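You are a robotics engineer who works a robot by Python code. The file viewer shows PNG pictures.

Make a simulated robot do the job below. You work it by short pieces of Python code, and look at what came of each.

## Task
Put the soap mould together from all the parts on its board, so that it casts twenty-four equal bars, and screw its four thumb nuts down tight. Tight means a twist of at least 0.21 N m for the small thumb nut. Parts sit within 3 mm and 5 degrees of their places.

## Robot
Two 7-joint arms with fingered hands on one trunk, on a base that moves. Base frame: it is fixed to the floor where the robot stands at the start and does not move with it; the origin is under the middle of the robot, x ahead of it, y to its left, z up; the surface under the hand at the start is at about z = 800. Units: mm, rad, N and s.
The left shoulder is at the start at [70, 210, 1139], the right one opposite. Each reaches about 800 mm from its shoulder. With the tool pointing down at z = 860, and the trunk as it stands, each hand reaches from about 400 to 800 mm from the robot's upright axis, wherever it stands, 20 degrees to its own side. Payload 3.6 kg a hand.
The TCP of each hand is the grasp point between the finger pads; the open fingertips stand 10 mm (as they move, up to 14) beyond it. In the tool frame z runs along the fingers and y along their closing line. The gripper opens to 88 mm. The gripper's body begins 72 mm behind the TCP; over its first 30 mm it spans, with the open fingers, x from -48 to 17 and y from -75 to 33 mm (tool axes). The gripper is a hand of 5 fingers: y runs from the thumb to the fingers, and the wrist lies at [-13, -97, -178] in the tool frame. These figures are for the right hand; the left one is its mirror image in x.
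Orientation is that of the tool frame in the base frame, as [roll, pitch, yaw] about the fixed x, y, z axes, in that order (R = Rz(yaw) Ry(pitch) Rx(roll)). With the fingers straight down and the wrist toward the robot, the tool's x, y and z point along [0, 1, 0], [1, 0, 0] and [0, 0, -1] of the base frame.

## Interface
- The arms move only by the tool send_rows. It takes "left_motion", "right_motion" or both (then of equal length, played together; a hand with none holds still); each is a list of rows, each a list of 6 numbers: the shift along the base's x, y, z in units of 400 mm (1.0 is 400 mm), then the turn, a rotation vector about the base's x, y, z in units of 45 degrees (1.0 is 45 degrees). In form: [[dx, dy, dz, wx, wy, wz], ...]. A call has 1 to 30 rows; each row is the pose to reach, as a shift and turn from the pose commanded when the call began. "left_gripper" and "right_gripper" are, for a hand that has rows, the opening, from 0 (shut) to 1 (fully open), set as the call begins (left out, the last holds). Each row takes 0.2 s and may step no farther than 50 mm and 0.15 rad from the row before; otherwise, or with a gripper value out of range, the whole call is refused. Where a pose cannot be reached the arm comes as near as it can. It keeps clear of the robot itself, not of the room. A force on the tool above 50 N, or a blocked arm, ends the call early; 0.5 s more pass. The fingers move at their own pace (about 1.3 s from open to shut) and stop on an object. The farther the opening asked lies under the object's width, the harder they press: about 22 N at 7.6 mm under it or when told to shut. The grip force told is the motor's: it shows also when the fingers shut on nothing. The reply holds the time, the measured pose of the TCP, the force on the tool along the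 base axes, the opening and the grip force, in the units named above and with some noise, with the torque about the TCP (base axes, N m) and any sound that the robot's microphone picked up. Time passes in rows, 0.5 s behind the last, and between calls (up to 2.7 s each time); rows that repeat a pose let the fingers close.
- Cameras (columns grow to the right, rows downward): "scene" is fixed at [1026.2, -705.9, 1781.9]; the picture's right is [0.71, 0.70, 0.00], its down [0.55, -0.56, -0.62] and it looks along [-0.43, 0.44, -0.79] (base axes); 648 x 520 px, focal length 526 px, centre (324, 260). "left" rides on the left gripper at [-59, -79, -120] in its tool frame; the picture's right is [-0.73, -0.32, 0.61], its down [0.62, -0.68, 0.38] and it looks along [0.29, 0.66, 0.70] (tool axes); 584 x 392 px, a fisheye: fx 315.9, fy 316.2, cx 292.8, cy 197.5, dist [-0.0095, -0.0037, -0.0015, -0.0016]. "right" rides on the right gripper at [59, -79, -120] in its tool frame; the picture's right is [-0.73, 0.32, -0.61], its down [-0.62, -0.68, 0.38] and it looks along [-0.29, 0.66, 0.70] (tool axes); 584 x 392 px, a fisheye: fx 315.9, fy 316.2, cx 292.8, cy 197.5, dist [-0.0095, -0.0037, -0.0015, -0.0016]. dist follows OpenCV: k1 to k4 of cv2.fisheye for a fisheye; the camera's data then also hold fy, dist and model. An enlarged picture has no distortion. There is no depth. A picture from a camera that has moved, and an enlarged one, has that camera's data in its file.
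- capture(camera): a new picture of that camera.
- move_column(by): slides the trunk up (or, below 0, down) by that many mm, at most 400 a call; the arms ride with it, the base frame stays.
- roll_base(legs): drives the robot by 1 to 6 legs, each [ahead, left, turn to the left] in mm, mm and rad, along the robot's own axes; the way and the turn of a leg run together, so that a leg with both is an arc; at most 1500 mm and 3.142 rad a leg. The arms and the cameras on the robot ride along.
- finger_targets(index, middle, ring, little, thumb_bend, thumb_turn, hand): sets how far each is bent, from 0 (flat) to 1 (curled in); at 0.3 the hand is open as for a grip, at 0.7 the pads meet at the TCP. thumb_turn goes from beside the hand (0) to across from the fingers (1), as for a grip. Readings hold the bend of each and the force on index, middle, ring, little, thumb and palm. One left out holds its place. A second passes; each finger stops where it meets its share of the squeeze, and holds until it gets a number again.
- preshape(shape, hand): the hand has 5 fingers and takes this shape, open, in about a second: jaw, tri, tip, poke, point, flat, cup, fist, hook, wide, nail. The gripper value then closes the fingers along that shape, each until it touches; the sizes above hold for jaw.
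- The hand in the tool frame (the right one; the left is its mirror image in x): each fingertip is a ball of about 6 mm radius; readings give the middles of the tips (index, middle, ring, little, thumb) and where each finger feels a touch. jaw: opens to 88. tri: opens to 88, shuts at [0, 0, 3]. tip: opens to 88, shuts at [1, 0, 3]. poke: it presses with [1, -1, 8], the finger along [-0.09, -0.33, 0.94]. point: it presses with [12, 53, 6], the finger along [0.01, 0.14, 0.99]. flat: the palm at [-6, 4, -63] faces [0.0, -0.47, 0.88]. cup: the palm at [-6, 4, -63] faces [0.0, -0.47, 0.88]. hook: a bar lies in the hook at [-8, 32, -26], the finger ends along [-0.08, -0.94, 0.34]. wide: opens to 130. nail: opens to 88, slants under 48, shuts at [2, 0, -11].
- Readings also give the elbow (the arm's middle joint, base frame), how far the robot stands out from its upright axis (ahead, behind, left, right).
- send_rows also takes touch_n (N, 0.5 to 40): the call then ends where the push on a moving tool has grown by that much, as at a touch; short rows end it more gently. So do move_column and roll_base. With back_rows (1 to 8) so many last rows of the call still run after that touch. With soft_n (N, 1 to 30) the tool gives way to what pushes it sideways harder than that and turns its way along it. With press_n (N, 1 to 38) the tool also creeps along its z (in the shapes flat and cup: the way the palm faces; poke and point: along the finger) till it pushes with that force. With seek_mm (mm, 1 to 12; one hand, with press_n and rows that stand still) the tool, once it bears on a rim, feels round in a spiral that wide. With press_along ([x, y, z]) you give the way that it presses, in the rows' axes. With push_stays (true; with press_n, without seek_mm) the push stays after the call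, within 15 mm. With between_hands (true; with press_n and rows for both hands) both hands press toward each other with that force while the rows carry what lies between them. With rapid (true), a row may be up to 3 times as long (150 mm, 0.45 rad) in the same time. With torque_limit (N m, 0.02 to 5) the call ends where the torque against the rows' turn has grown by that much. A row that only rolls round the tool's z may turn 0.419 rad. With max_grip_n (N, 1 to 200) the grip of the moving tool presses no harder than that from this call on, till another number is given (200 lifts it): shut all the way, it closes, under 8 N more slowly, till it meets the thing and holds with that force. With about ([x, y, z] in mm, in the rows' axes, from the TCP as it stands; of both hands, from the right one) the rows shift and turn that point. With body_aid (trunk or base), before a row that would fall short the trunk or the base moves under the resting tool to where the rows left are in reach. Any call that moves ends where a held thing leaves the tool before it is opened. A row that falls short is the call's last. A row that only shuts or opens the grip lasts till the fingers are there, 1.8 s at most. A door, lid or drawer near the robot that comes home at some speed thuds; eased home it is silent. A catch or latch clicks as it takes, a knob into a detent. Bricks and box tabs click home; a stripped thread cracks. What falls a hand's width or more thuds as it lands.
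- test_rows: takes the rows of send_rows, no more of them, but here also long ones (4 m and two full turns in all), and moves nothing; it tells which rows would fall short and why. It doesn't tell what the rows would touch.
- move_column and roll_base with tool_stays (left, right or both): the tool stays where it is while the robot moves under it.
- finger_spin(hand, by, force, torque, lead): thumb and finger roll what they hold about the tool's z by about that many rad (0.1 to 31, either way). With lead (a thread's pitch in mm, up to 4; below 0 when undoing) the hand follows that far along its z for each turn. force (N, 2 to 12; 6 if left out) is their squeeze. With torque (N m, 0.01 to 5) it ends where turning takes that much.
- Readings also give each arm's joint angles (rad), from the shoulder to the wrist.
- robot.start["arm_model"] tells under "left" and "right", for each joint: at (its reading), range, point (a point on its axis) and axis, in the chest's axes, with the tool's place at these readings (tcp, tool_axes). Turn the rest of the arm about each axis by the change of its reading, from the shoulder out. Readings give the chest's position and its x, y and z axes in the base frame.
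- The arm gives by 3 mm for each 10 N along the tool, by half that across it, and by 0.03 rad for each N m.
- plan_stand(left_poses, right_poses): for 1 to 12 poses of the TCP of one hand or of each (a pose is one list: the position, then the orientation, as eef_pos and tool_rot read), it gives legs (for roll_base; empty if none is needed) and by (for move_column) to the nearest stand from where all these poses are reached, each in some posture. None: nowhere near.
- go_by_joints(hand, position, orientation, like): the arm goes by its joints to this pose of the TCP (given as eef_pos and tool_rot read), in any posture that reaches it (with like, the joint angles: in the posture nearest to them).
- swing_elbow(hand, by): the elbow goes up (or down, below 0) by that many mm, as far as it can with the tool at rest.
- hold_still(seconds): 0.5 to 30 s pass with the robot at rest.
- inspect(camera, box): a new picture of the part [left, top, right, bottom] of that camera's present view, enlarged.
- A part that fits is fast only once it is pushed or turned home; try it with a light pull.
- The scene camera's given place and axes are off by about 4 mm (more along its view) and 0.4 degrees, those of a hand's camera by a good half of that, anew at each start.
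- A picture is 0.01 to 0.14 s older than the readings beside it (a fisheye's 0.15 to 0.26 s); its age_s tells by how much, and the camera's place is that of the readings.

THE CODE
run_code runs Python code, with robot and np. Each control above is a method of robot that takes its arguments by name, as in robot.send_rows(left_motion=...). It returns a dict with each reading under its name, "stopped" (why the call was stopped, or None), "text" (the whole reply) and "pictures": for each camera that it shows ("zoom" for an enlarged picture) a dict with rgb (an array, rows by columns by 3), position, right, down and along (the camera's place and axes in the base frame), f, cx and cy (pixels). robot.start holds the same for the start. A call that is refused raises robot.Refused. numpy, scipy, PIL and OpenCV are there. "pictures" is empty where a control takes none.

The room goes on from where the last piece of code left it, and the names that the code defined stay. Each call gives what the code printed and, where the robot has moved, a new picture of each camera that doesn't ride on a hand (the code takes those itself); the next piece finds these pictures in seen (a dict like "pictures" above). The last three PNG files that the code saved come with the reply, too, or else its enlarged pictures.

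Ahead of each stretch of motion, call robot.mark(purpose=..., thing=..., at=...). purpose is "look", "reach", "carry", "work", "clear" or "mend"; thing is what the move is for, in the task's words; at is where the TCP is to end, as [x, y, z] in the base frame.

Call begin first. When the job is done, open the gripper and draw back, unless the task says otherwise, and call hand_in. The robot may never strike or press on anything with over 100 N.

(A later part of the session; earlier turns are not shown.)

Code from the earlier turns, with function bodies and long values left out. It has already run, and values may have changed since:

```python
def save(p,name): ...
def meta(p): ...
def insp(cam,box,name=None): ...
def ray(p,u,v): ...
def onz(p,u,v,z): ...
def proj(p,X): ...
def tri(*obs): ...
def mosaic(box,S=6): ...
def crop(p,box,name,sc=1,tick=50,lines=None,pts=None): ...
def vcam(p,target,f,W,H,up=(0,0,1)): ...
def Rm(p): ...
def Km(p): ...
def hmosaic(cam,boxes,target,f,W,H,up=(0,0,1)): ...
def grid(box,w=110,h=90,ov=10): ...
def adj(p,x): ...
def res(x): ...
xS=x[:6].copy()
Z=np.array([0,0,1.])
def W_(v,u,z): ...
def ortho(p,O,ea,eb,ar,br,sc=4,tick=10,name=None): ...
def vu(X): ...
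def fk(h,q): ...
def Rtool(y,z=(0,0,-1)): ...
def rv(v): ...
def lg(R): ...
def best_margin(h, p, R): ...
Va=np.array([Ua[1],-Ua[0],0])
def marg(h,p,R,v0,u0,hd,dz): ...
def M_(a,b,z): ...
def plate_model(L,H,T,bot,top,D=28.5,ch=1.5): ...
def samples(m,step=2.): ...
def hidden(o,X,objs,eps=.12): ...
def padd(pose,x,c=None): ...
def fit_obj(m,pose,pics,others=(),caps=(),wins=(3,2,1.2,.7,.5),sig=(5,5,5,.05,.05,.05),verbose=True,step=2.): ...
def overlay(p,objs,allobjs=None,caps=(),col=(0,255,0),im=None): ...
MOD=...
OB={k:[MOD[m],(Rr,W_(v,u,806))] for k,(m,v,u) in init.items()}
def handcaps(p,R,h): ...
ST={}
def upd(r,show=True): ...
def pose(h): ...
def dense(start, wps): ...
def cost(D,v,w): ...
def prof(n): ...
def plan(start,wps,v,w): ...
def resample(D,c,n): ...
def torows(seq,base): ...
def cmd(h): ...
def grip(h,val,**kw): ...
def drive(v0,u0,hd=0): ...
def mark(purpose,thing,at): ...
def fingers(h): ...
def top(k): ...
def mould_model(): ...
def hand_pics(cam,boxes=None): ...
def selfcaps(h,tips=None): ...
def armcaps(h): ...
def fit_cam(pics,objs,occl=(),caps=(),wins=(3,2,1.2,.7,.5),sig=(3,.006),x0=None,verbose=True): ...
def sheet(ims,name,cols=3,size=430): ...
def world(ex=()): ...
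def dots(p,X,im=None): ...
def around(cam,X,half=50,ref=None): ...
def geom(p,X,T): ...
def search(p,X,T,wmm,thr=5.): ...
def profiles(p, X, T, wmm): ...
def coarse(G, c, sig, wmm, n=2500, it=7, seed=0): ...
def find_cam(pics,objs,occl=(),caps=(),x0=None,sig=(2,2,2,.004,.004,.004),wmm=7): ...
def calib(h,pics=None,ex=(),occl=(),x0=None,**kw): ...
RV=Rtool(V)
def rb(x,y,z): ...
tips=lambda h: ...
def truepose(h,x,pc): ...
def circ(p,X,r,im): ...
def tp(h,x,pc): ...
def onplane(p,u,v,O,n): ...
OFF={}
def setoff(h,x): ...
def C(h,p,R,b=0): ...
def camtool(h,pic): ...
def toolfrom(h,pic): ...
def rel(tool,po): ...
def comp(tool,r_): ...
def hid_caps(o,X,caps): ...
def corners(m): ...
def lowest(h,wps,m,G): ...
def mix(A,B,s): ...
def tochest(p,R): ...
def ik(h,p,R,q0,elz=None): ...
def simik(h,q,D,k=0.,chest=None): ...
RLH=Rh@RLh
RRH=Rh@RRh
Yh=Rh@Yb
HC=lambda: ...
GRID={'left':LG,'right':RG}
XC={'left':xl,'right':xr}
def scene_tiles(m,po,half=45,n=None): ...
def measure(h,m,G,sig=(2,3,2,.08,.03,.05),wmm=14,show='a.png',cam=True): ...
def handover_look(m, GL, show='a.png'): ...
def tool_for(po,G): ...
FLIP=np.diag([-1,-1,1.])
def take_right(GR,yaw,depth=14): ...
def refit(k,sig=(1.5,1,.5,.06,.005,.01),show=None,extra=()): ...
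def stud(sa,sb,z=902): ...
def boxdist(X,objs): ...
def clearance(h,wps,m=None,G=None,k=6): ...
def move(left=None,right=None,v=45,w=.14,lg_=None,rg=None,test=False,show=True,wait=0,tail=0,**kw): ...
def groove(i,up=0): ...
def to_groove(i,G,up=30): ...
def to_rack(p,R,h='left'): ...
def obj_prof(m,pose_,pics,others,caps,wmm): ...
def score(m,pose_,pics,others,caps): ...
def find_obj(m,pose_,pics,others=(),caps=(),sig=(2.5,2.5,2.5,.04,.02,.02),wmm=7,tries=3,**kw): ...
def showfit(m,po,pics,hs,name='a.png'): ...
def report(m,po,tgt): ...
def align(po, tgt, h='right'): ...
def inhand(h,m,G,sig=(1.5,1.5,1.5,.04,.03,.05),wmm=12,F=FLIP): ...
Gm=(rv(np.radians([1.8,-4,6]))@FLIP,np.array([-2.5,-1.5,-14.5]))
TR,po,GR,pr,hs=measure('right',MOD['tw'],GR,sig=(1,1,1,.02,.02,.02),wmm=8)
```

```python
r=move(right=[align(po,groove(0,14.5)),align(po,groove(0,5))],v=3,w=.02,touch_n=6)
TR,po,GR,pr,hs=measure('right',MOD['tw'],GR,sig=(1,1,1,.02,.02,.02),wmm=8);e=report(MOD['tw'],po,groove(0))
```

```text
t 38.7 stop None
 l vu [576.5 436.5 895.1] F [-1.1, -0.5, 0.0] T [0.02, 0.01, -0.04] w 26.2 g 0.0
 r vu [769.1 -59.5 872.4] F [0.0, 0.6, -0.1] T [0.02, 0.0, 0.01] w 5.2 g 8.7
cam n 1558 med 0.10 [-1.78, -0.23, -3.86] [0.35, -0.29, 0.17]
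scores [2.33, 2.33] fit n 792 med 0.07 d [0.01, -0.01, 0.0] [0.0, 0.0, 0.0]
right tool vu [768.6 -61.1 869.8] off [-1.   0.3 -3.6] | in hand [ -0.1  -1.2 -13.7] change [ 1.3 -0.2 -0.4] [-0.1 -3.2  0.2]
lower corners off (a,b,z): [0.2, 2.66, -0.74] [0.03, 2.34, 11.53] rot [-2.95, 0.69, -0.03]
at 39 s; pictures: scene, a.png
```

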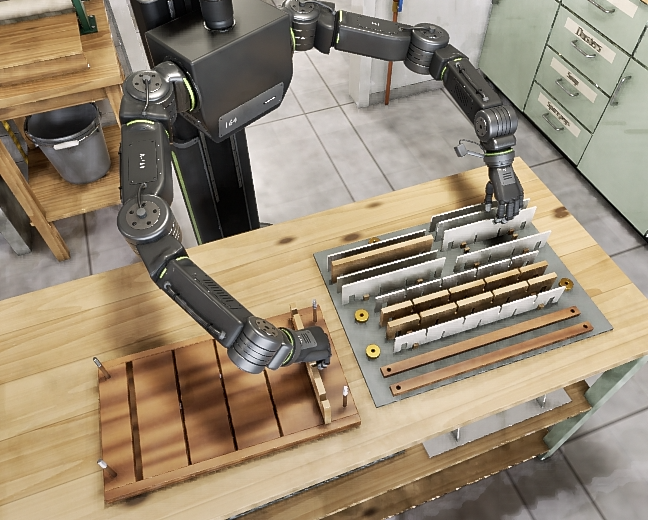

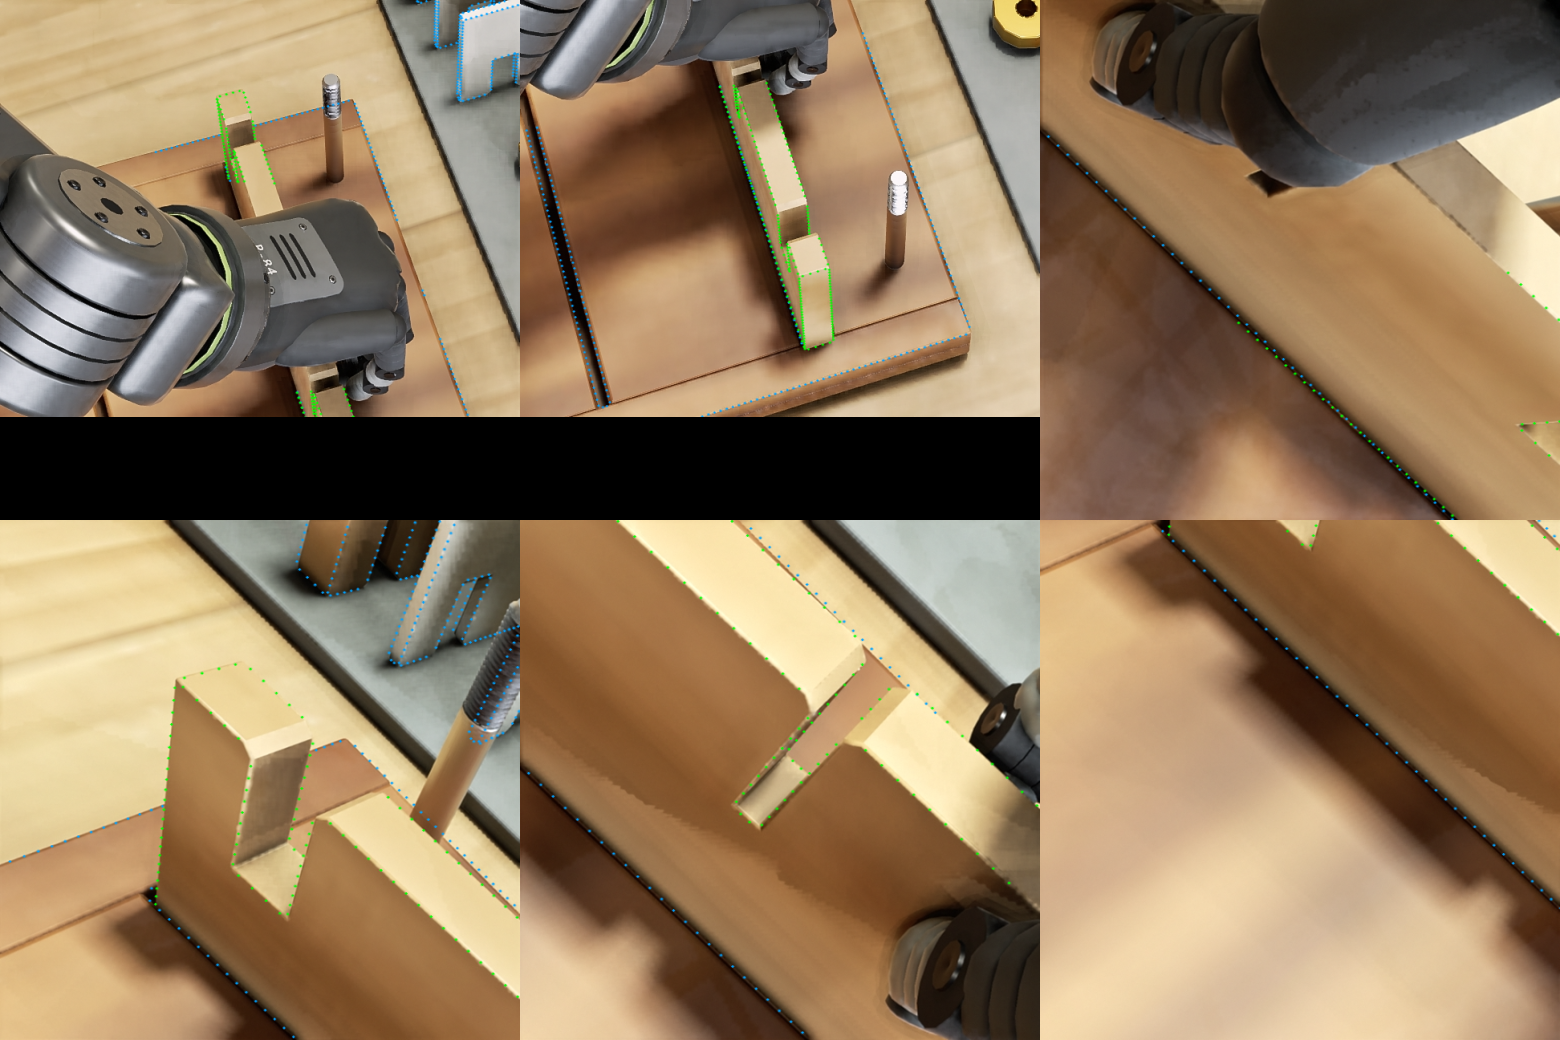

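```python
p,R=cmd('right');t2=align(po,groove(0,-1.0))
r=move(right=[(p-Va*3.3+Z*.3,R),(t2[0]-Va*.8,t2[1])],v=2,w=.02,touch_n=6)
TR,po,GR,pr,hs=measure('right',MOD['tw'],GR,sig=(1,1,1,.02,.03,.02),wmm=8);e=report(MOD['tw'],po,groove(0))
```

```text
t 40.7 stop stopped in row 8 (right hand): the force on the tool changed by as much as was asked; the commanded pose now lies on the row's line, as far along as the tool got
 l vu [576.6 436.4 895. ] F [0.1, -0.5, 0.5] T [0.0, 0.01, 0.04] w 26.2 g 0.1
 r vu [767.2 -59.3 871.5] F [-0.6, 0.4, 0.6] T [-0.01, -0.02, 0.0] w 5.7 g 8.9
cam n 1665 med 0.10 [-1.67, -1.95, -4.22] [0.49, -0.28, 0.1]
scores [2.22, 2.22] fit n 771 med 0.07 d [0.0, -0.0, 0.0] [0.0, 0.0, 0.0]
right tool vu [766.9 -60.3 867.2] off [-0.7 -0.7 -4.3] | in hand [  0.6  -0.9 -15.2] change [ 0.7  0.3 -1.5] [ 0.7 -1.8 -0. ]
lower corners off (a,b,z): [0.34, 0.7, -1.3] [0.48, 0.43, 10.05] rot [-2.73, 0.21, 0.04]
at 41 s; pictures: scene, a.png
```

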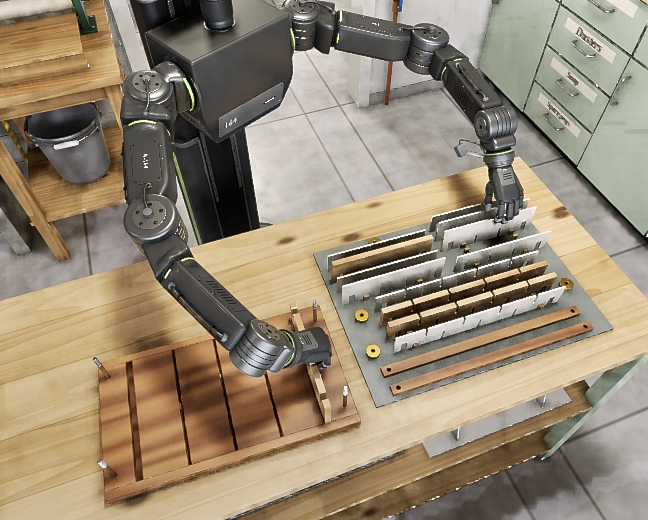

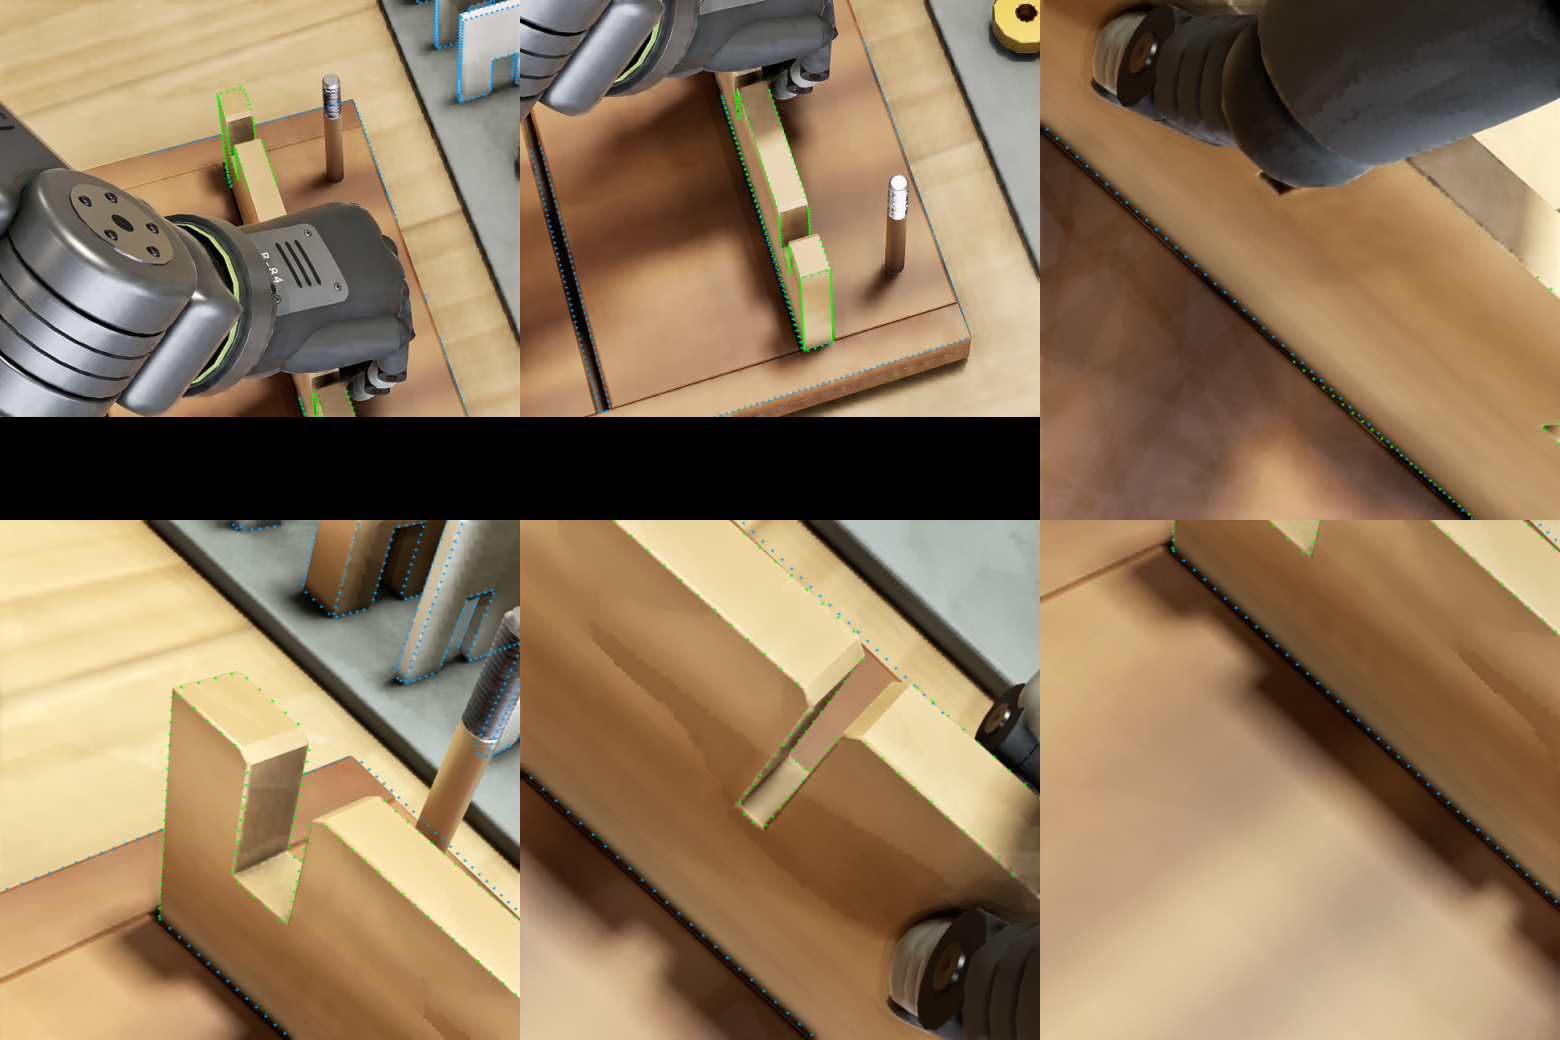

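```python
ref=adj(robot.start['pictures']['scene'],xS)
a=adj(around('scene',M_(172.9,119,826),12,ref),xS);b=adj(around('right',M_(166,-119,826),22),XC['right']);c=adj(around('right',M_(166,119,826),22),XC['right'])
sheet([q['rgb'] for q in(a,b,c)]+[overlay(q,[(MOD['tw'],po)],world()+[(MOD['tw'],po)],im=overlay(q,world(),col=(0,160,255))) for q in(a,b,c)],'a.png',3,480)
```

```text
at 41 s; pictures: a.png
```

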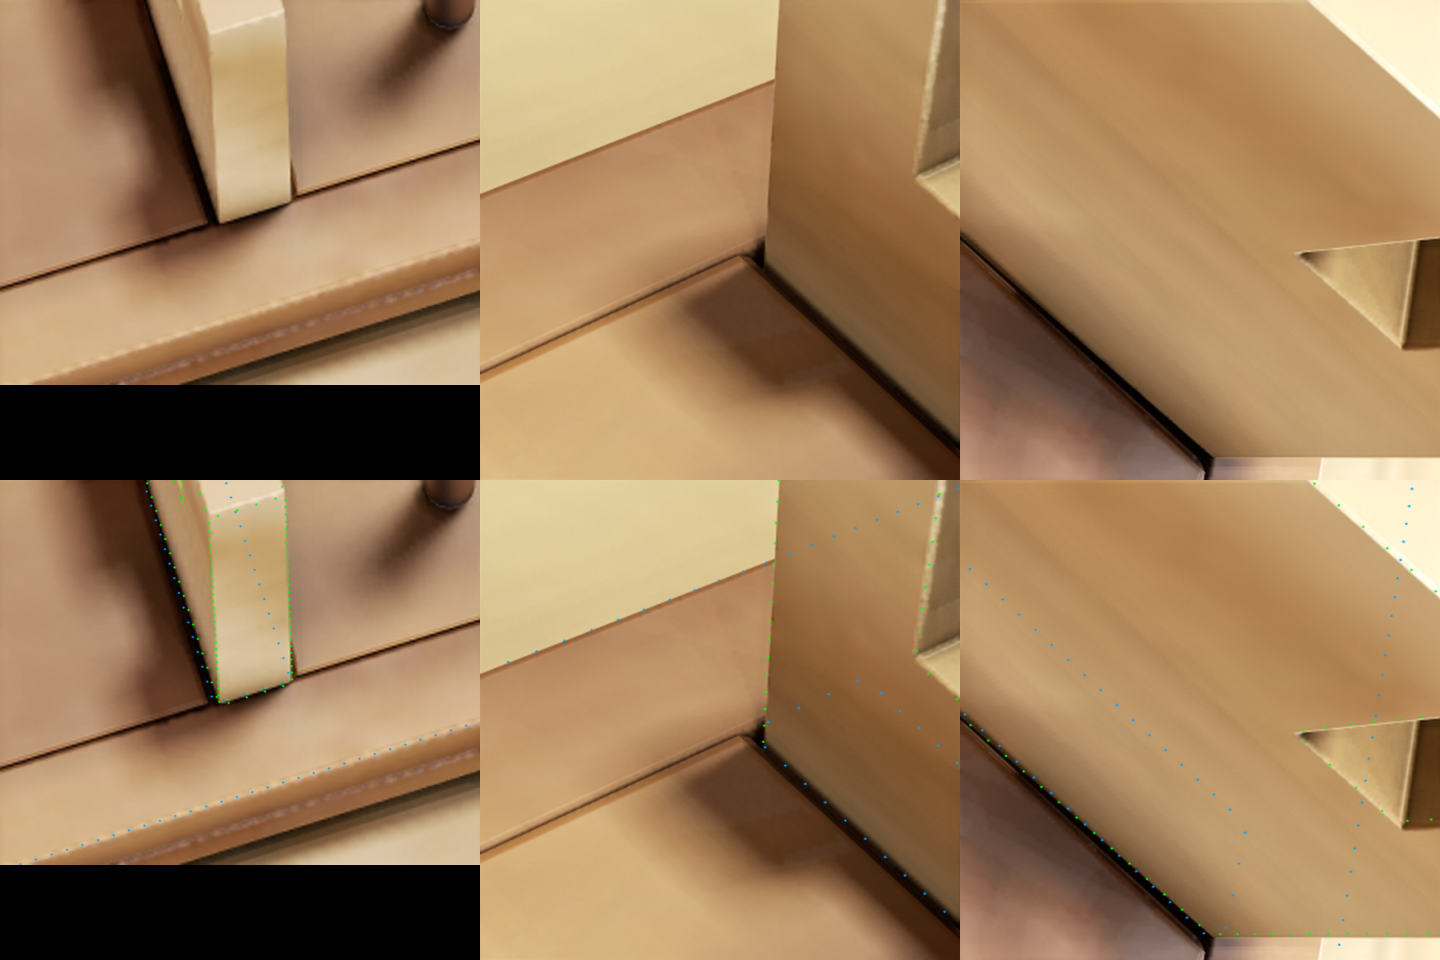

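```python
p,R=cmd('right');t2=align(po,groove(0,-1.5))
r=move(right=[(p-Va*2.2+Z*.2,R),(t2[0]-Va*2.2,R)],v=2,w=.02,touch_n=7)
TR,po,GR,pr,hs=measure('right',MOD['tw'],GR,sig=(1,1,1,.02,.04,.02),wmm=8);e=report(MOD['tw'],po,groove(0))
```

```text
t 42.5 stop None
 l vu [577.  436.3 895. ] F [0.2, 0.6, 0.9] T [0.03, 0.01, 0.0] w 26.2 g 0.0
 r vu [766.7 -59.5 865.6] F [2.1, -1.5, -0.2] T [0.01, 0.01, 0.0] w 6.6 g 9.3
cam n 1554 med 0.09 [-0.39, -0.27, -2.89] [0.23, -0.27, 0.1]
scores [2.2, 2.2] fit n 739 med 0.06 d [0.0, -0.0, -0.0] [0.0, 0.0, 0.0]
right tool vu [766.9 -59.9 864.1] off [-0.2 -0.2 -1.7] | in hand [ -1.   -1.9 -15.9] change [-1.5 -1.  -0.7] [-1.4  1.9 -0. ]
lower corners off (a,b,z): [0.65, -0.31, 0.43] [0.61, -0.32, 2.8] rot [-0.57, 0.46, -0.01]
at 43 s; pictures: scene, a.png
```

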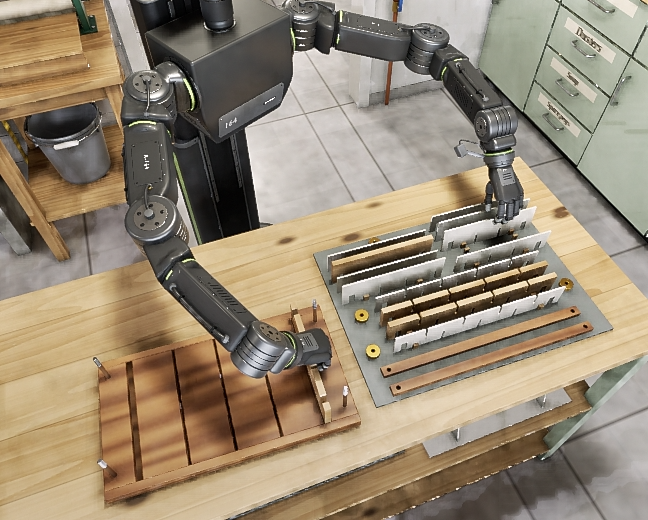

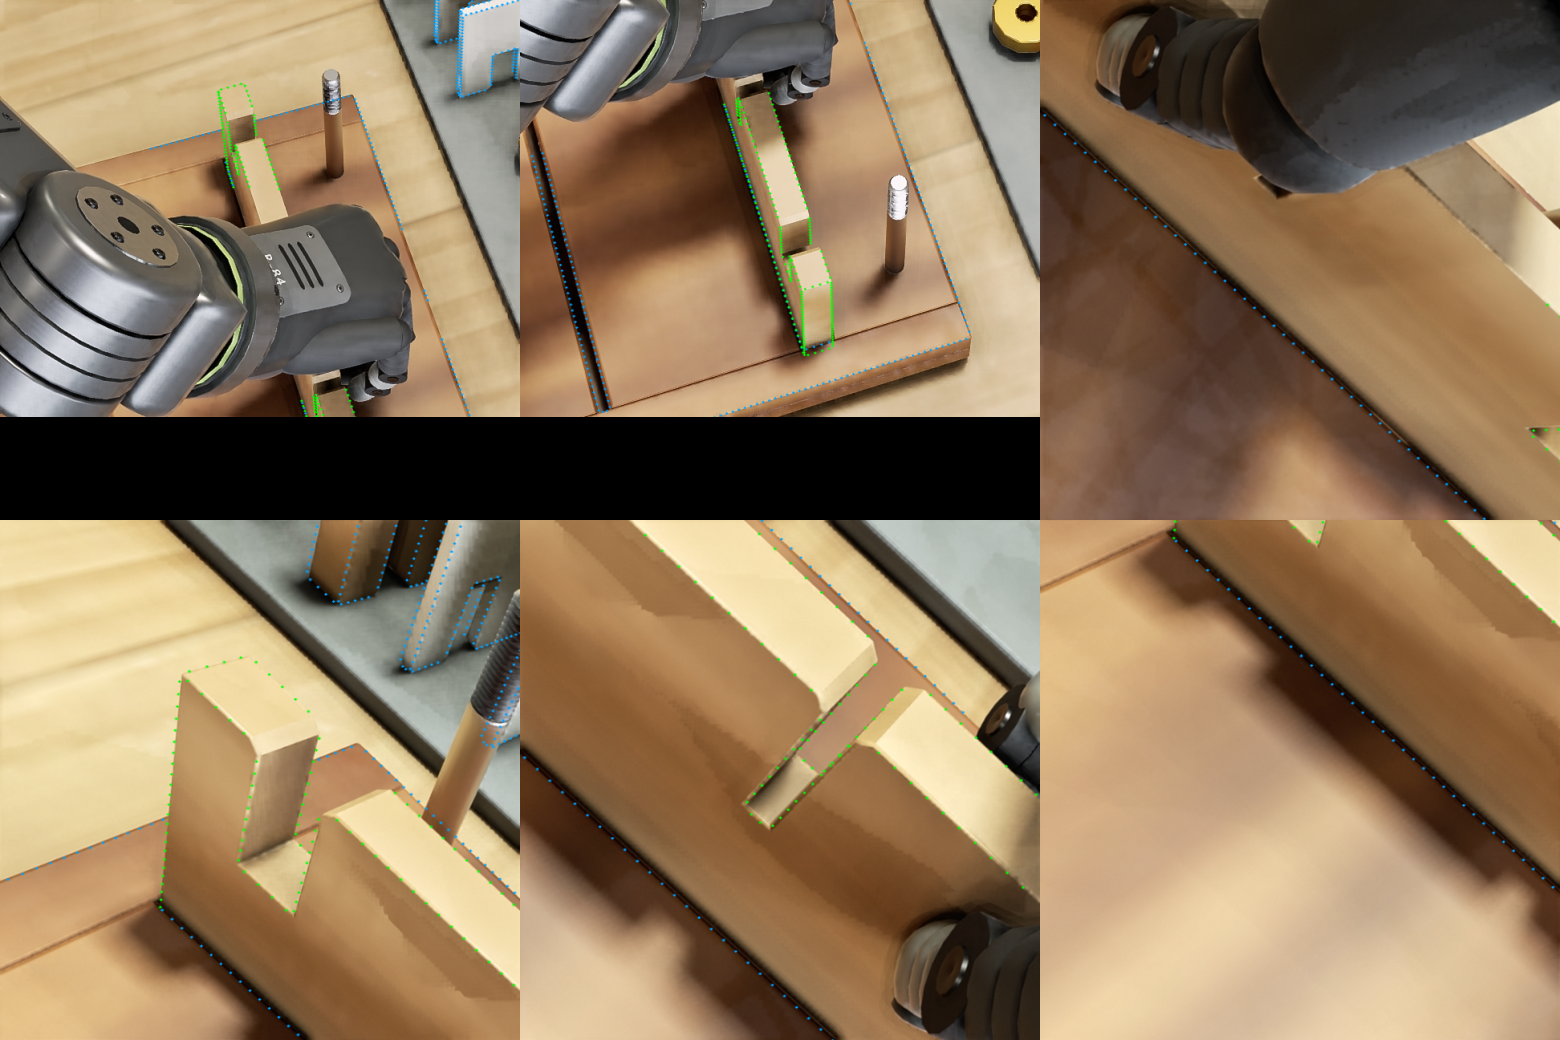

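```python
def locate(h,ex=(),occl=()):
    pics=hand_pics(h,GRID[h]);x=find_cam(pics,world(ex),occl,caps='auto',x0=XC[h]*.7);XC[h]=x;pics=[adj(q,x) for q in pics];T_=toolfrom(h,pics[0])
    pc,Rc_=cmd(h);OFF[h]=(T_[0]-pc,T_[1]@Rc_.T);print(h,'true vu',vu(T_[0]),'off',OFF[h][0],np.degrees(lg(OFF[h][1])));return T_,pics
OB['G0']=[MOD['tw'],groove(0)]
TL,pl=locate('left',ex=['G0']);refit('B2',extra=pl)
pk=W_(577.2,443,873.8-7);p,R=cmd('right')
mark('reach','thin tall divider; end wall seated',pk)
r=move(left=[C('left',pk+Z*16,RV,6),C('left',pk,RV)],right=[(p-Z*3+Va*1.2,R)],lg_=.165,v=6,touch_n=9);fingers('left')
TL,pl=locate('left',ex=['G0','B2']);refit('B2',extra=pl);refit('B1',extra=pl)
a=adj(around('left',pose('left')[0],65),XC['left']);save(a,'a.png')
```

```text
cam n 2960 med 0.10 [2.5, 2.41, -1.12] [-0.15, 0.02, 0.11]
left true vu [577.1 440.4 892.6] off [ 1.9  3.5 -2.4] [-0.2  0.2  0.2]
scores [2.04, 2.04] fit n 1446 med 0.06 d [0.0, 0.0, 0.0] [0.0, 0.0, -0.0]
B2 foot [579.2 441.7 806. ] top [574.3 441.7 873.8] rot [-0.1  0.2  0.1]
t 44.4 stop stopped in row 7 (left hand): the force on the tool changed by as much as was asked; the commanded pose now lies on the row's line, as far along as the tool got
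 l vu [578.5 440.1 881. ] F [0.8, 0.7, -1.1] T [0.0, 0.03, 0.03] w 15.2 g 0.1
 r vu [766.2 -61.3 865.5] F [0.8, -1.4, 1.3] T [0.0, -0.01, 0.02] w 6.7 g 8.9
left [[-4.3, 13.1, 2.1], [9.2, 13.5, 2.8], [24.0, 14.0, -0.2], [36.0, 14.6, -9.9], [-0.5, -14.1, 3.5]] [0.0, 0.0, 0.1, 0.0, 0.0, 0.0] [0.64, 0.64, 0.63, 0.63, 0.63, 1.0]
cam n 2297 med 0.08 [1.09, 3.07, -2.89] [-0.16, 0.04, 0.02]
left true vu [577.5 443.  876.8] off [ 0.4  3.  -4.2] [-0.2  0.2  0.1]
scores [2.38, 2.38] fit n 1376 med 0.08 d [0.0, 0.0, 0.0] [0.0, 0.0, 0.0]
B2 foot [578.4 442.  805.4] top [578.4 442.  873.4] rot [ 1.8  3.8 -0. ]
scores [2.26, 2.26] fit n 1176 med 0.04 d [-0.0, -0.0, 0.0] [0.0, -0.0, 0.0]
B1 foot [546.4 441.7 805.8] top [546.4 441.6 873.8] rot [-0.  -0.1  0. ]
at 44 s; pictures: scene, a.png
```

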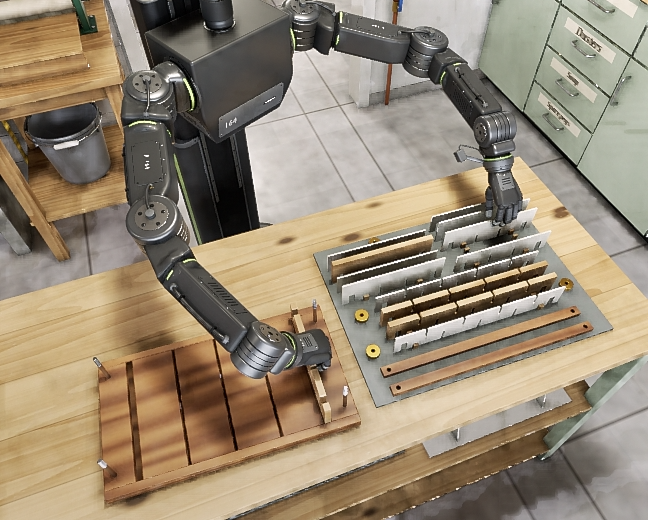

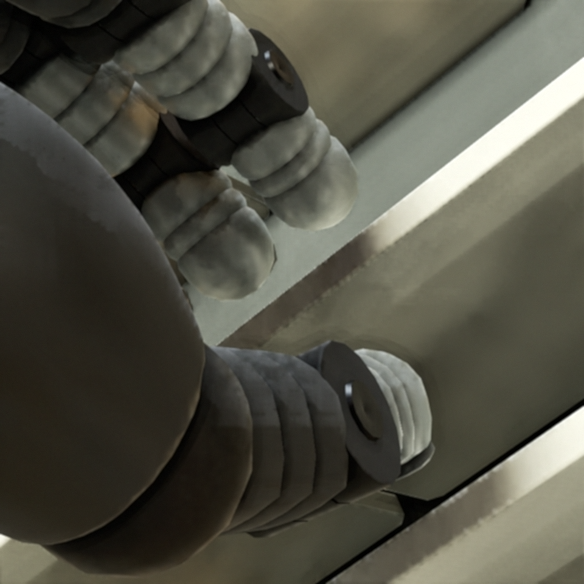

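```python
pk=W_(578.8,443,873.8-8);p,R=cmd('right')
r=move(left=[C('left',pk,RV)],right=[(p-Z*1.5,R)],v=8);fingers('left')
r=upd(robot.send_rows(left_motion=[[0]*6],right_motion=[[0]*6],left_gripper=0,right_gripper=.42,max_grip_n=9));fingers('left');fingers('right')
TL,pl=locate('left',ex=['G0','B2']);refit('B2',extra=pl);GL=rel(TL,OB['B2'][1]);print(GL[1],np.degrees(lg(GL[0]@np.diag([1,-1,-1.]))))
TR,pr=locate('right',ex=['G0'],occl=[tuple(OB['G0'])]);refit('G0',sig=(1,1,1,.02,.02,.01),extra=pr);e=report(MOD['tw'],OB['G0'][1],groove(0))
showfit(MOD['tp'],OB['B2'][1],pl,scene_tiles(*OB['B2']))
```

```text
t 45.6 stop None
 l vu [578.5 440.  869.1] F [0.1, 0.5, 0.9] T [-0.01, 0.01, 0.0] w 15.8 g 0.0
 r vu [765.9 -61.  865.1] F [2.4, -1.9, 3.9] T [0.03, -0.01, 0.03] w 6.7 g 9.0
left [[-4.3, 13.1, 2.1], [9.2, 13.5, 2.8], [24.0, 14.0, -0.2], [36.0, 14.6, -9.9], [-0.4, -14.5, 2.0]] [0.0, 0.0, 0.0, 0.1, 0.0, 0.1] [0.64, 0.64, 0.63, 0.63, 0.63, 1.0]
t 48.1 stop None
 l vu [578.7 439.8 869.1] F [-0.3, 0.2, -0.4] T [-0.02, -0.01, -0.08] w 0.1 g 8.8
 r vu [766.7 -60.1 865.7] F [0.9, -0.1, 0.0] T [-0.02, -0.01, 0.0] w 37.2 g 0.0
left [[-5.4, 4.4, 3.3], [8.3, 4.1, 3.4], [23.3, 4.6, 0.9], [34.9, 1.2, -11.2], [0.1, -8.0, 1.7]] [3.2, 3.2, 2.5, 0.2, 9.0, 0.0] [0.71, 0.7, 0.71, 0.72, 0.69, 1.0]
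right [[4.6, 23.3, 3.0], [-10.0, 23.4, 2.6], [-23.1, 24.3, 0.9], [-35.1, 27.6, -10.6], [0.5, -26.2, 2.6]] [0.1, 0.0, 0.0, 0.0, 0.1, 0.0] [0.54, 0.54, 0.53, 0.53, 0.53, 1.0]
cam n 2091 med 0.07 [2.15, 3.19, -1.36] [-0.12, 0.06, 0.08]
left true vu [578.3 443.  867.2] off [ 0.   3.2 -2.8] [-0.1  0.2  0.1]
scores [2.32, 2.32] fit n 1297 med 0.06 d [0.0, -0.0, 0.0] [-0.0, -0.01, 0.0]
B2 foot [579.2 441.6 806.2] top [575.3 441.7 874.1] rot [-1.5 -3.   0.2]
[-1.5  1.  61. ] [-3.4 -0.1 -0.1]
cam n 1498 med 0.10 [-1.61, -0.29, -2.63] [0.12, -0.27, 0.12]
right true vu [766.7 -59.8 862.7] off [ 1.1  1.1 -1.3] [ 0.2 -0.3  0.1]
scores [2.16, 2.16] fit n 740 med 0.08 d [0.0, -0.0, 0.0] [0.0, 0.0, 0.0]
G0 foot [770.6 -62.2 878.7] top [770.7 -61.3 810.7] rot [ 0.7 -0.4  0. ]
lower corners off (a,b,z): [0.73, -0.45, 0.58] [0.74, -0.45, 0.76] rot [-0.04, 0.79, 0.0]
at 48 s; pictures: scene, a.png
```

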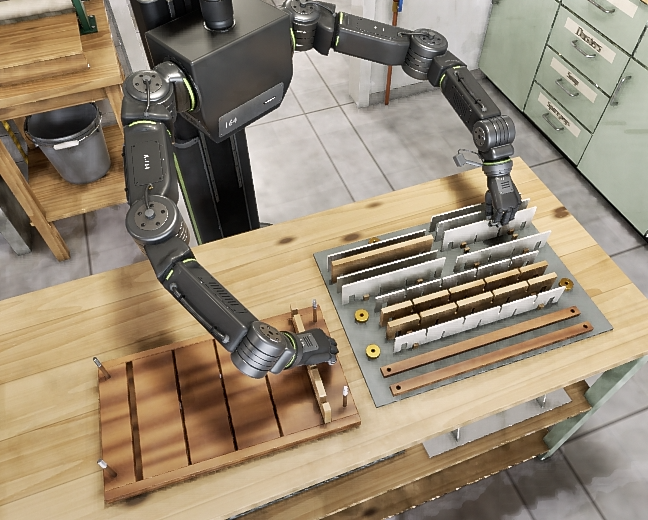

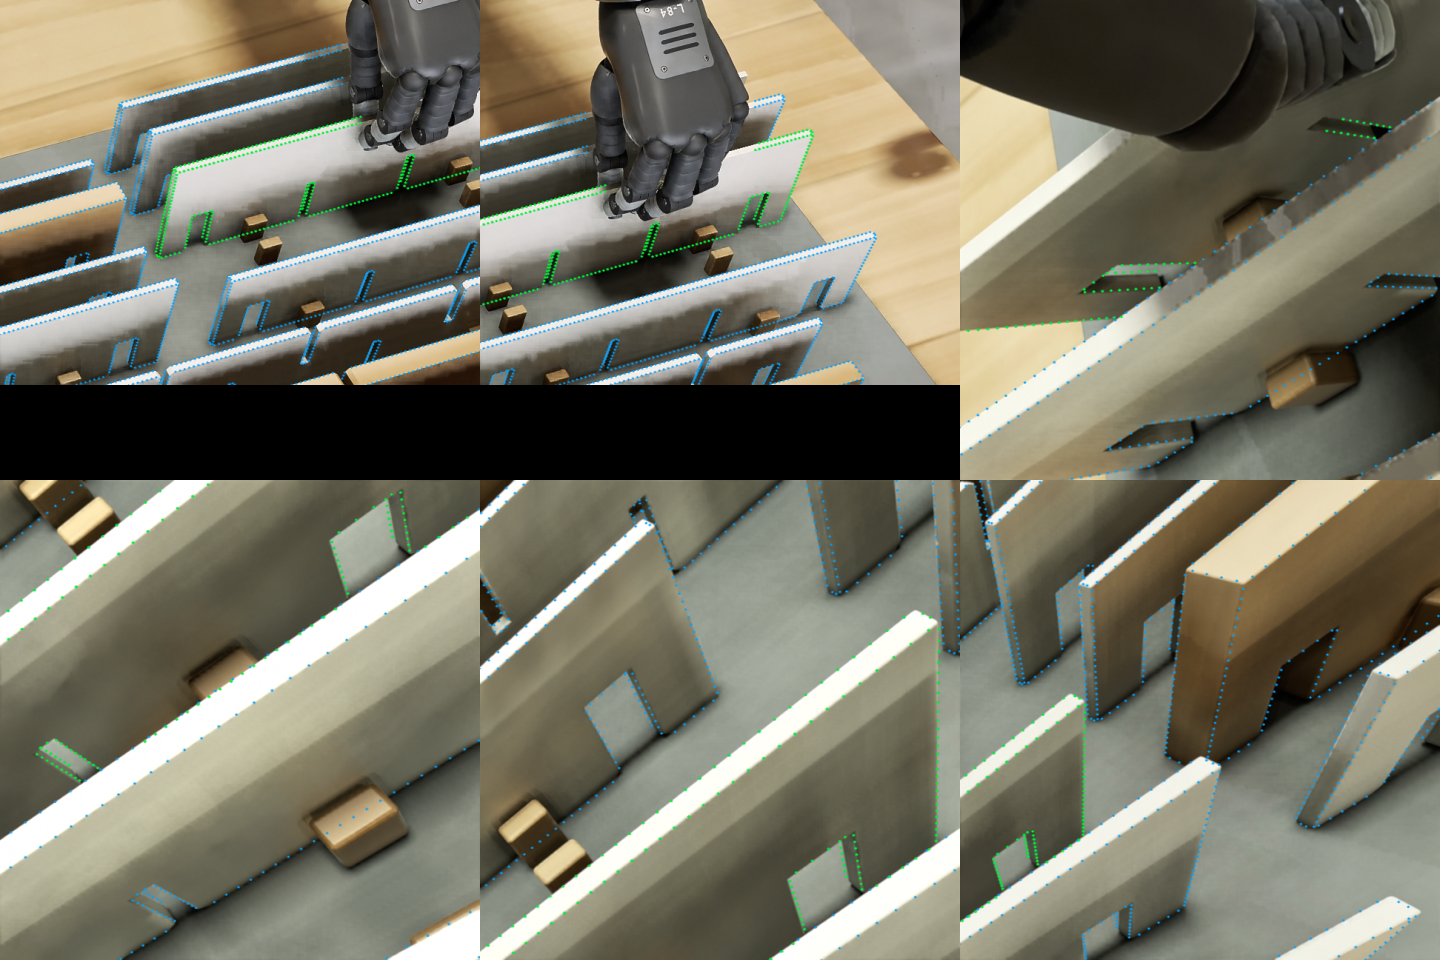

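```python
def to_handover(m,GL,lift=100,go=True,**kw):
    p,R=cmd('left');HL=HC()+Yh*27;p1=p+Z*lift
    wl=[(p1,R,22),(p1*.65+HL*.35+Z*45,mix(R,RLH,.3),120),(HL,RLH)]
    p,R=cmd('right');e=HC()-Yh*58
    wr=[(p+Z*70,R,35),(e-Yh*70-Z*25,mix(R,RRH,.85),70),(e,RRH)]
    print(clearance('left',wl,m,GL,10),clearance('right',wr,k=10))
    if move(left=wl,right=wr,test=True) and go:
        mark('carry','tall plate, turned over from hand to hand',HL);r=move(left=wl,right=wr,v=40,**kw);print(ST['left_joint angles'],ST['right_joint angles']);fingers('left');return True
held=OB.pop('B2')
if to_handover(MOD['tp'],GL):
    GL=(rv(np.radians([0,0,-4]))@np.diag([1,-1,-1.]),np.array([-1,-2,61.]))
    GL,GR,TR,p2=handover_look(MOD['tp'],GL)
```

```text
[26, 28, 29, 30, 33, 40, 46, 48, 50, 51, 53, 57, 60, 59, 69, 74, 81, 90] [7, 7, 7, 7, 11, 30, 45, 55, 63, 59, 79, 113, 133, 148, 153, 155, 157, 159]
17 rows: ['every row is in reach']
t 52.3 stop None
 l vu [ 511.2  204.1 1078.7] F [-0.1, -0.2, -0.6] T [0.07, 0.0, 0.02] w 0.1 g 9.0
 r vu [ 544.   125.9 1078.8] F [0.3, 0.2, 0.2] T [-0.01, 0.0, 0.01] w 37.3 g 0.0
[1.028, 1.058, -1.138, 2.075, 1.967, -0.101, 0.934] [1.491, 1.011, -1.705, 2.225, 2.67, 0.414, 0.337]
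left [[-4.8, 5.7, 2.5], [8.7, 2.6, 2.5], [23.1, 1.8, -1.8], [34.5, 3.6, -11.2], [-0.2, -6.8, 0.6]] [4.8, 3.2, 0.6, 0.0, 8.6, 0.0] [0.7, 0.71, 0.71, 0.72, 0.69, 1.0]
scores [2.4, 2.4] fit n 602 med 0.05 d [0.0, -0.0, 0.0] [-0.0, -0.0, 0.0]
in left [ 3.9 -4.4 61.2] [ 2.1  5.4 -9.7]
scores [2.1, 2.1] fit n 617 med 0.06 d [-0.01, -0.01, 0.01] [-0.0, -0.0, -0.02]
in right [-5.5 -5.2 23.4] [-1.9  4.9 10.2] cams differ [ 2.7 -0.8 -2. ] [-0.4  0.1  0. ]
at 52 s; pictures: scene, a.png
```

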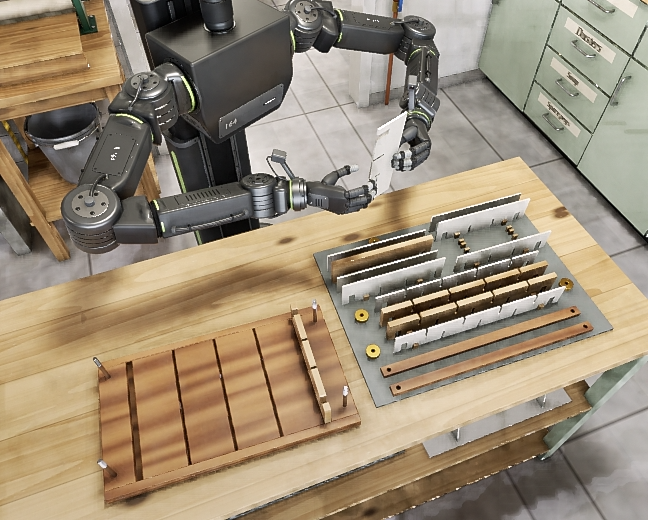

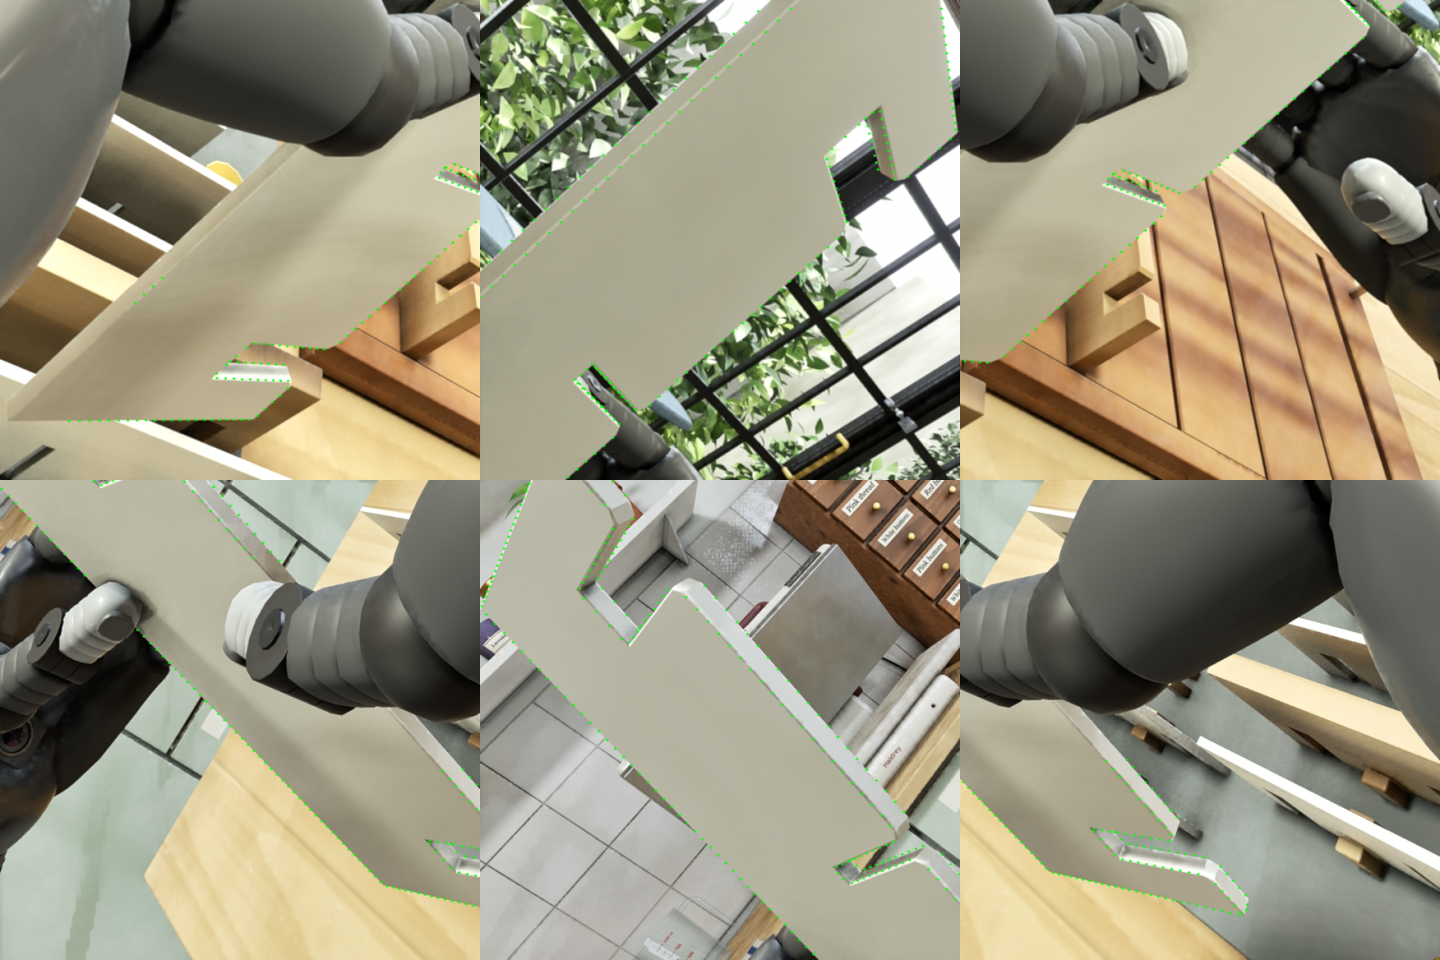

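```python
def take_right(GR,yaw,depth=14):
    Gd=(rv(np.radians([0,2,yaw]))@FLIP,np.array([-1.,-1.8,-depth]));t=tool_for(comp(cmd('right'),GR),Gd)
    r=move(right=[t],v=16,show=False);grip('right',0,max_grip_n=9);fingers('right');return Gd
mark('reach','slotted edge of the tall divider, to turn it over',HC()-Yh*20)
Gd=take_right(GR,10)
ok=ST['right_finger forces'][4]>5
GE=(rv(np.radians([2,-3.5,10.5]))@FLIP,np.array([-1.2,-1.5,-14]))
wr=to_groove(1,GE,38);pk=W_(547.5,442.5,873.8-10);wl=to_rack(pk+Z*29-[2,3.2,-2.5],RV)
print(clearance('right',wr,MOD['tp'],GE),clearance('left',wl))
if ok and move(left=wl,right=wr,test=True):
    mark('carry','tall divider into the first narrow groove',tool_for(groove(1),GE)[0])
    r=move(left=wl,right=wr,lg_=.22,wait=3);print(ST['left_joint angles'],ST['right_joint angles']);fingers('right')
    TR,po,GR,pr,hs=measure('right',MOD['tp'],GE,sig=(2,2,2,.06,.08,.06),wmm=18);e=report(MOD['tp'],po,groove(1))
```

```text
t 57.0 stop None
 l vu [ 511.   204.4 1078.7] F [0.2, 0.3, 0.1] T [0.04, 0.02, -0.01] w 0.1 g 8.7
 r vu [ 527.9  159.3 1075. ] F [-0.3, 0.8, 0.4] T [-0.02, -0.03, -0.01] w 0.2 g 9.0
right [[5.1, 5.6, 3.7], [-9.8, 2.8, 3.9], [-23.4, 0.1, -0.5], [-34.5, 0.3, -9.8], [1.1, -7.3, 3.7]] [4.0, 3.2, 1.3, 0.0, 8.6, 0.0] [0.69, 0.71, 0.71, 0.72, 0.7, 1.0]
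[101, 100, 100, 100, 99, 98, 97, 95, 92, 89, 83, 74, 63, 59, 47, 22, 34, 44, 55, 71, 84, 89, 82, 68, 61, 55, 48, 41, 34, 27] [162, 162, 163, 163, 163, 164, 163, 162, 160, 159, 158, 153, 148, 144, 140, 136, 132, 127, 121, 112, 101, 87, 71, 58, 51, 45, 38, 32, 27, 22]
17 rows: ['every row is in reach']
t 63.4 stop None
 l vu [546.5 437.8 894.5] F [0.1, -0.7, 1.4] T [-0.02, -0.04, -0.02] w 18.7 g 0.2
 r vu [ 766.5 -147.3  901.6] F [0.3, 0.0, -0.2] T [-0.04, 0.03, 0.03] w 0.2 g 8.8
[1.203, 0.845, -1.18, 1.391, 1.297, -0.979, 0.037] [1.504, 0.948, -1.672, 0.934, 2.33, -1.318, -1.407]
right [[5.1, 5.6, 3.7], [-9.6, 1.9, 4.7], [-22.6, -0.9, -0.2], [-34.5, 0.3, -9.8], [1.1, -7.3, 3.7]] [5.2, 2.4, 1.0, 0.1, 8.8, 0.0] [0.7, 0.71, 0.72, 0.72, 0.7, 1.0]
cam n 2305 med 0.09 [-0.84, -0.83, -3.77] [0.17, -0.16, 0.09]
scores [2.27, 2.27] fit n 935 med 0.03 d [-0.01, 0.01, 0.0] [-0.0, -0.0, -0.0]
right tool vu [ 767.5 -148.1  898.5] off [ 0.7  0.1 -3.6] | in hand [ -0.9   0.2 -12.3] change [0.3 1.7 1.7] [-1.2  4.6  5.3]
lower corners off (a,b,z): [13.34, -5.17, 43.6] [-7.91, -7.06, 22.49] rot [5.07, 0.38, -5.13]
at 63 s; pictures: scene, a.png
```

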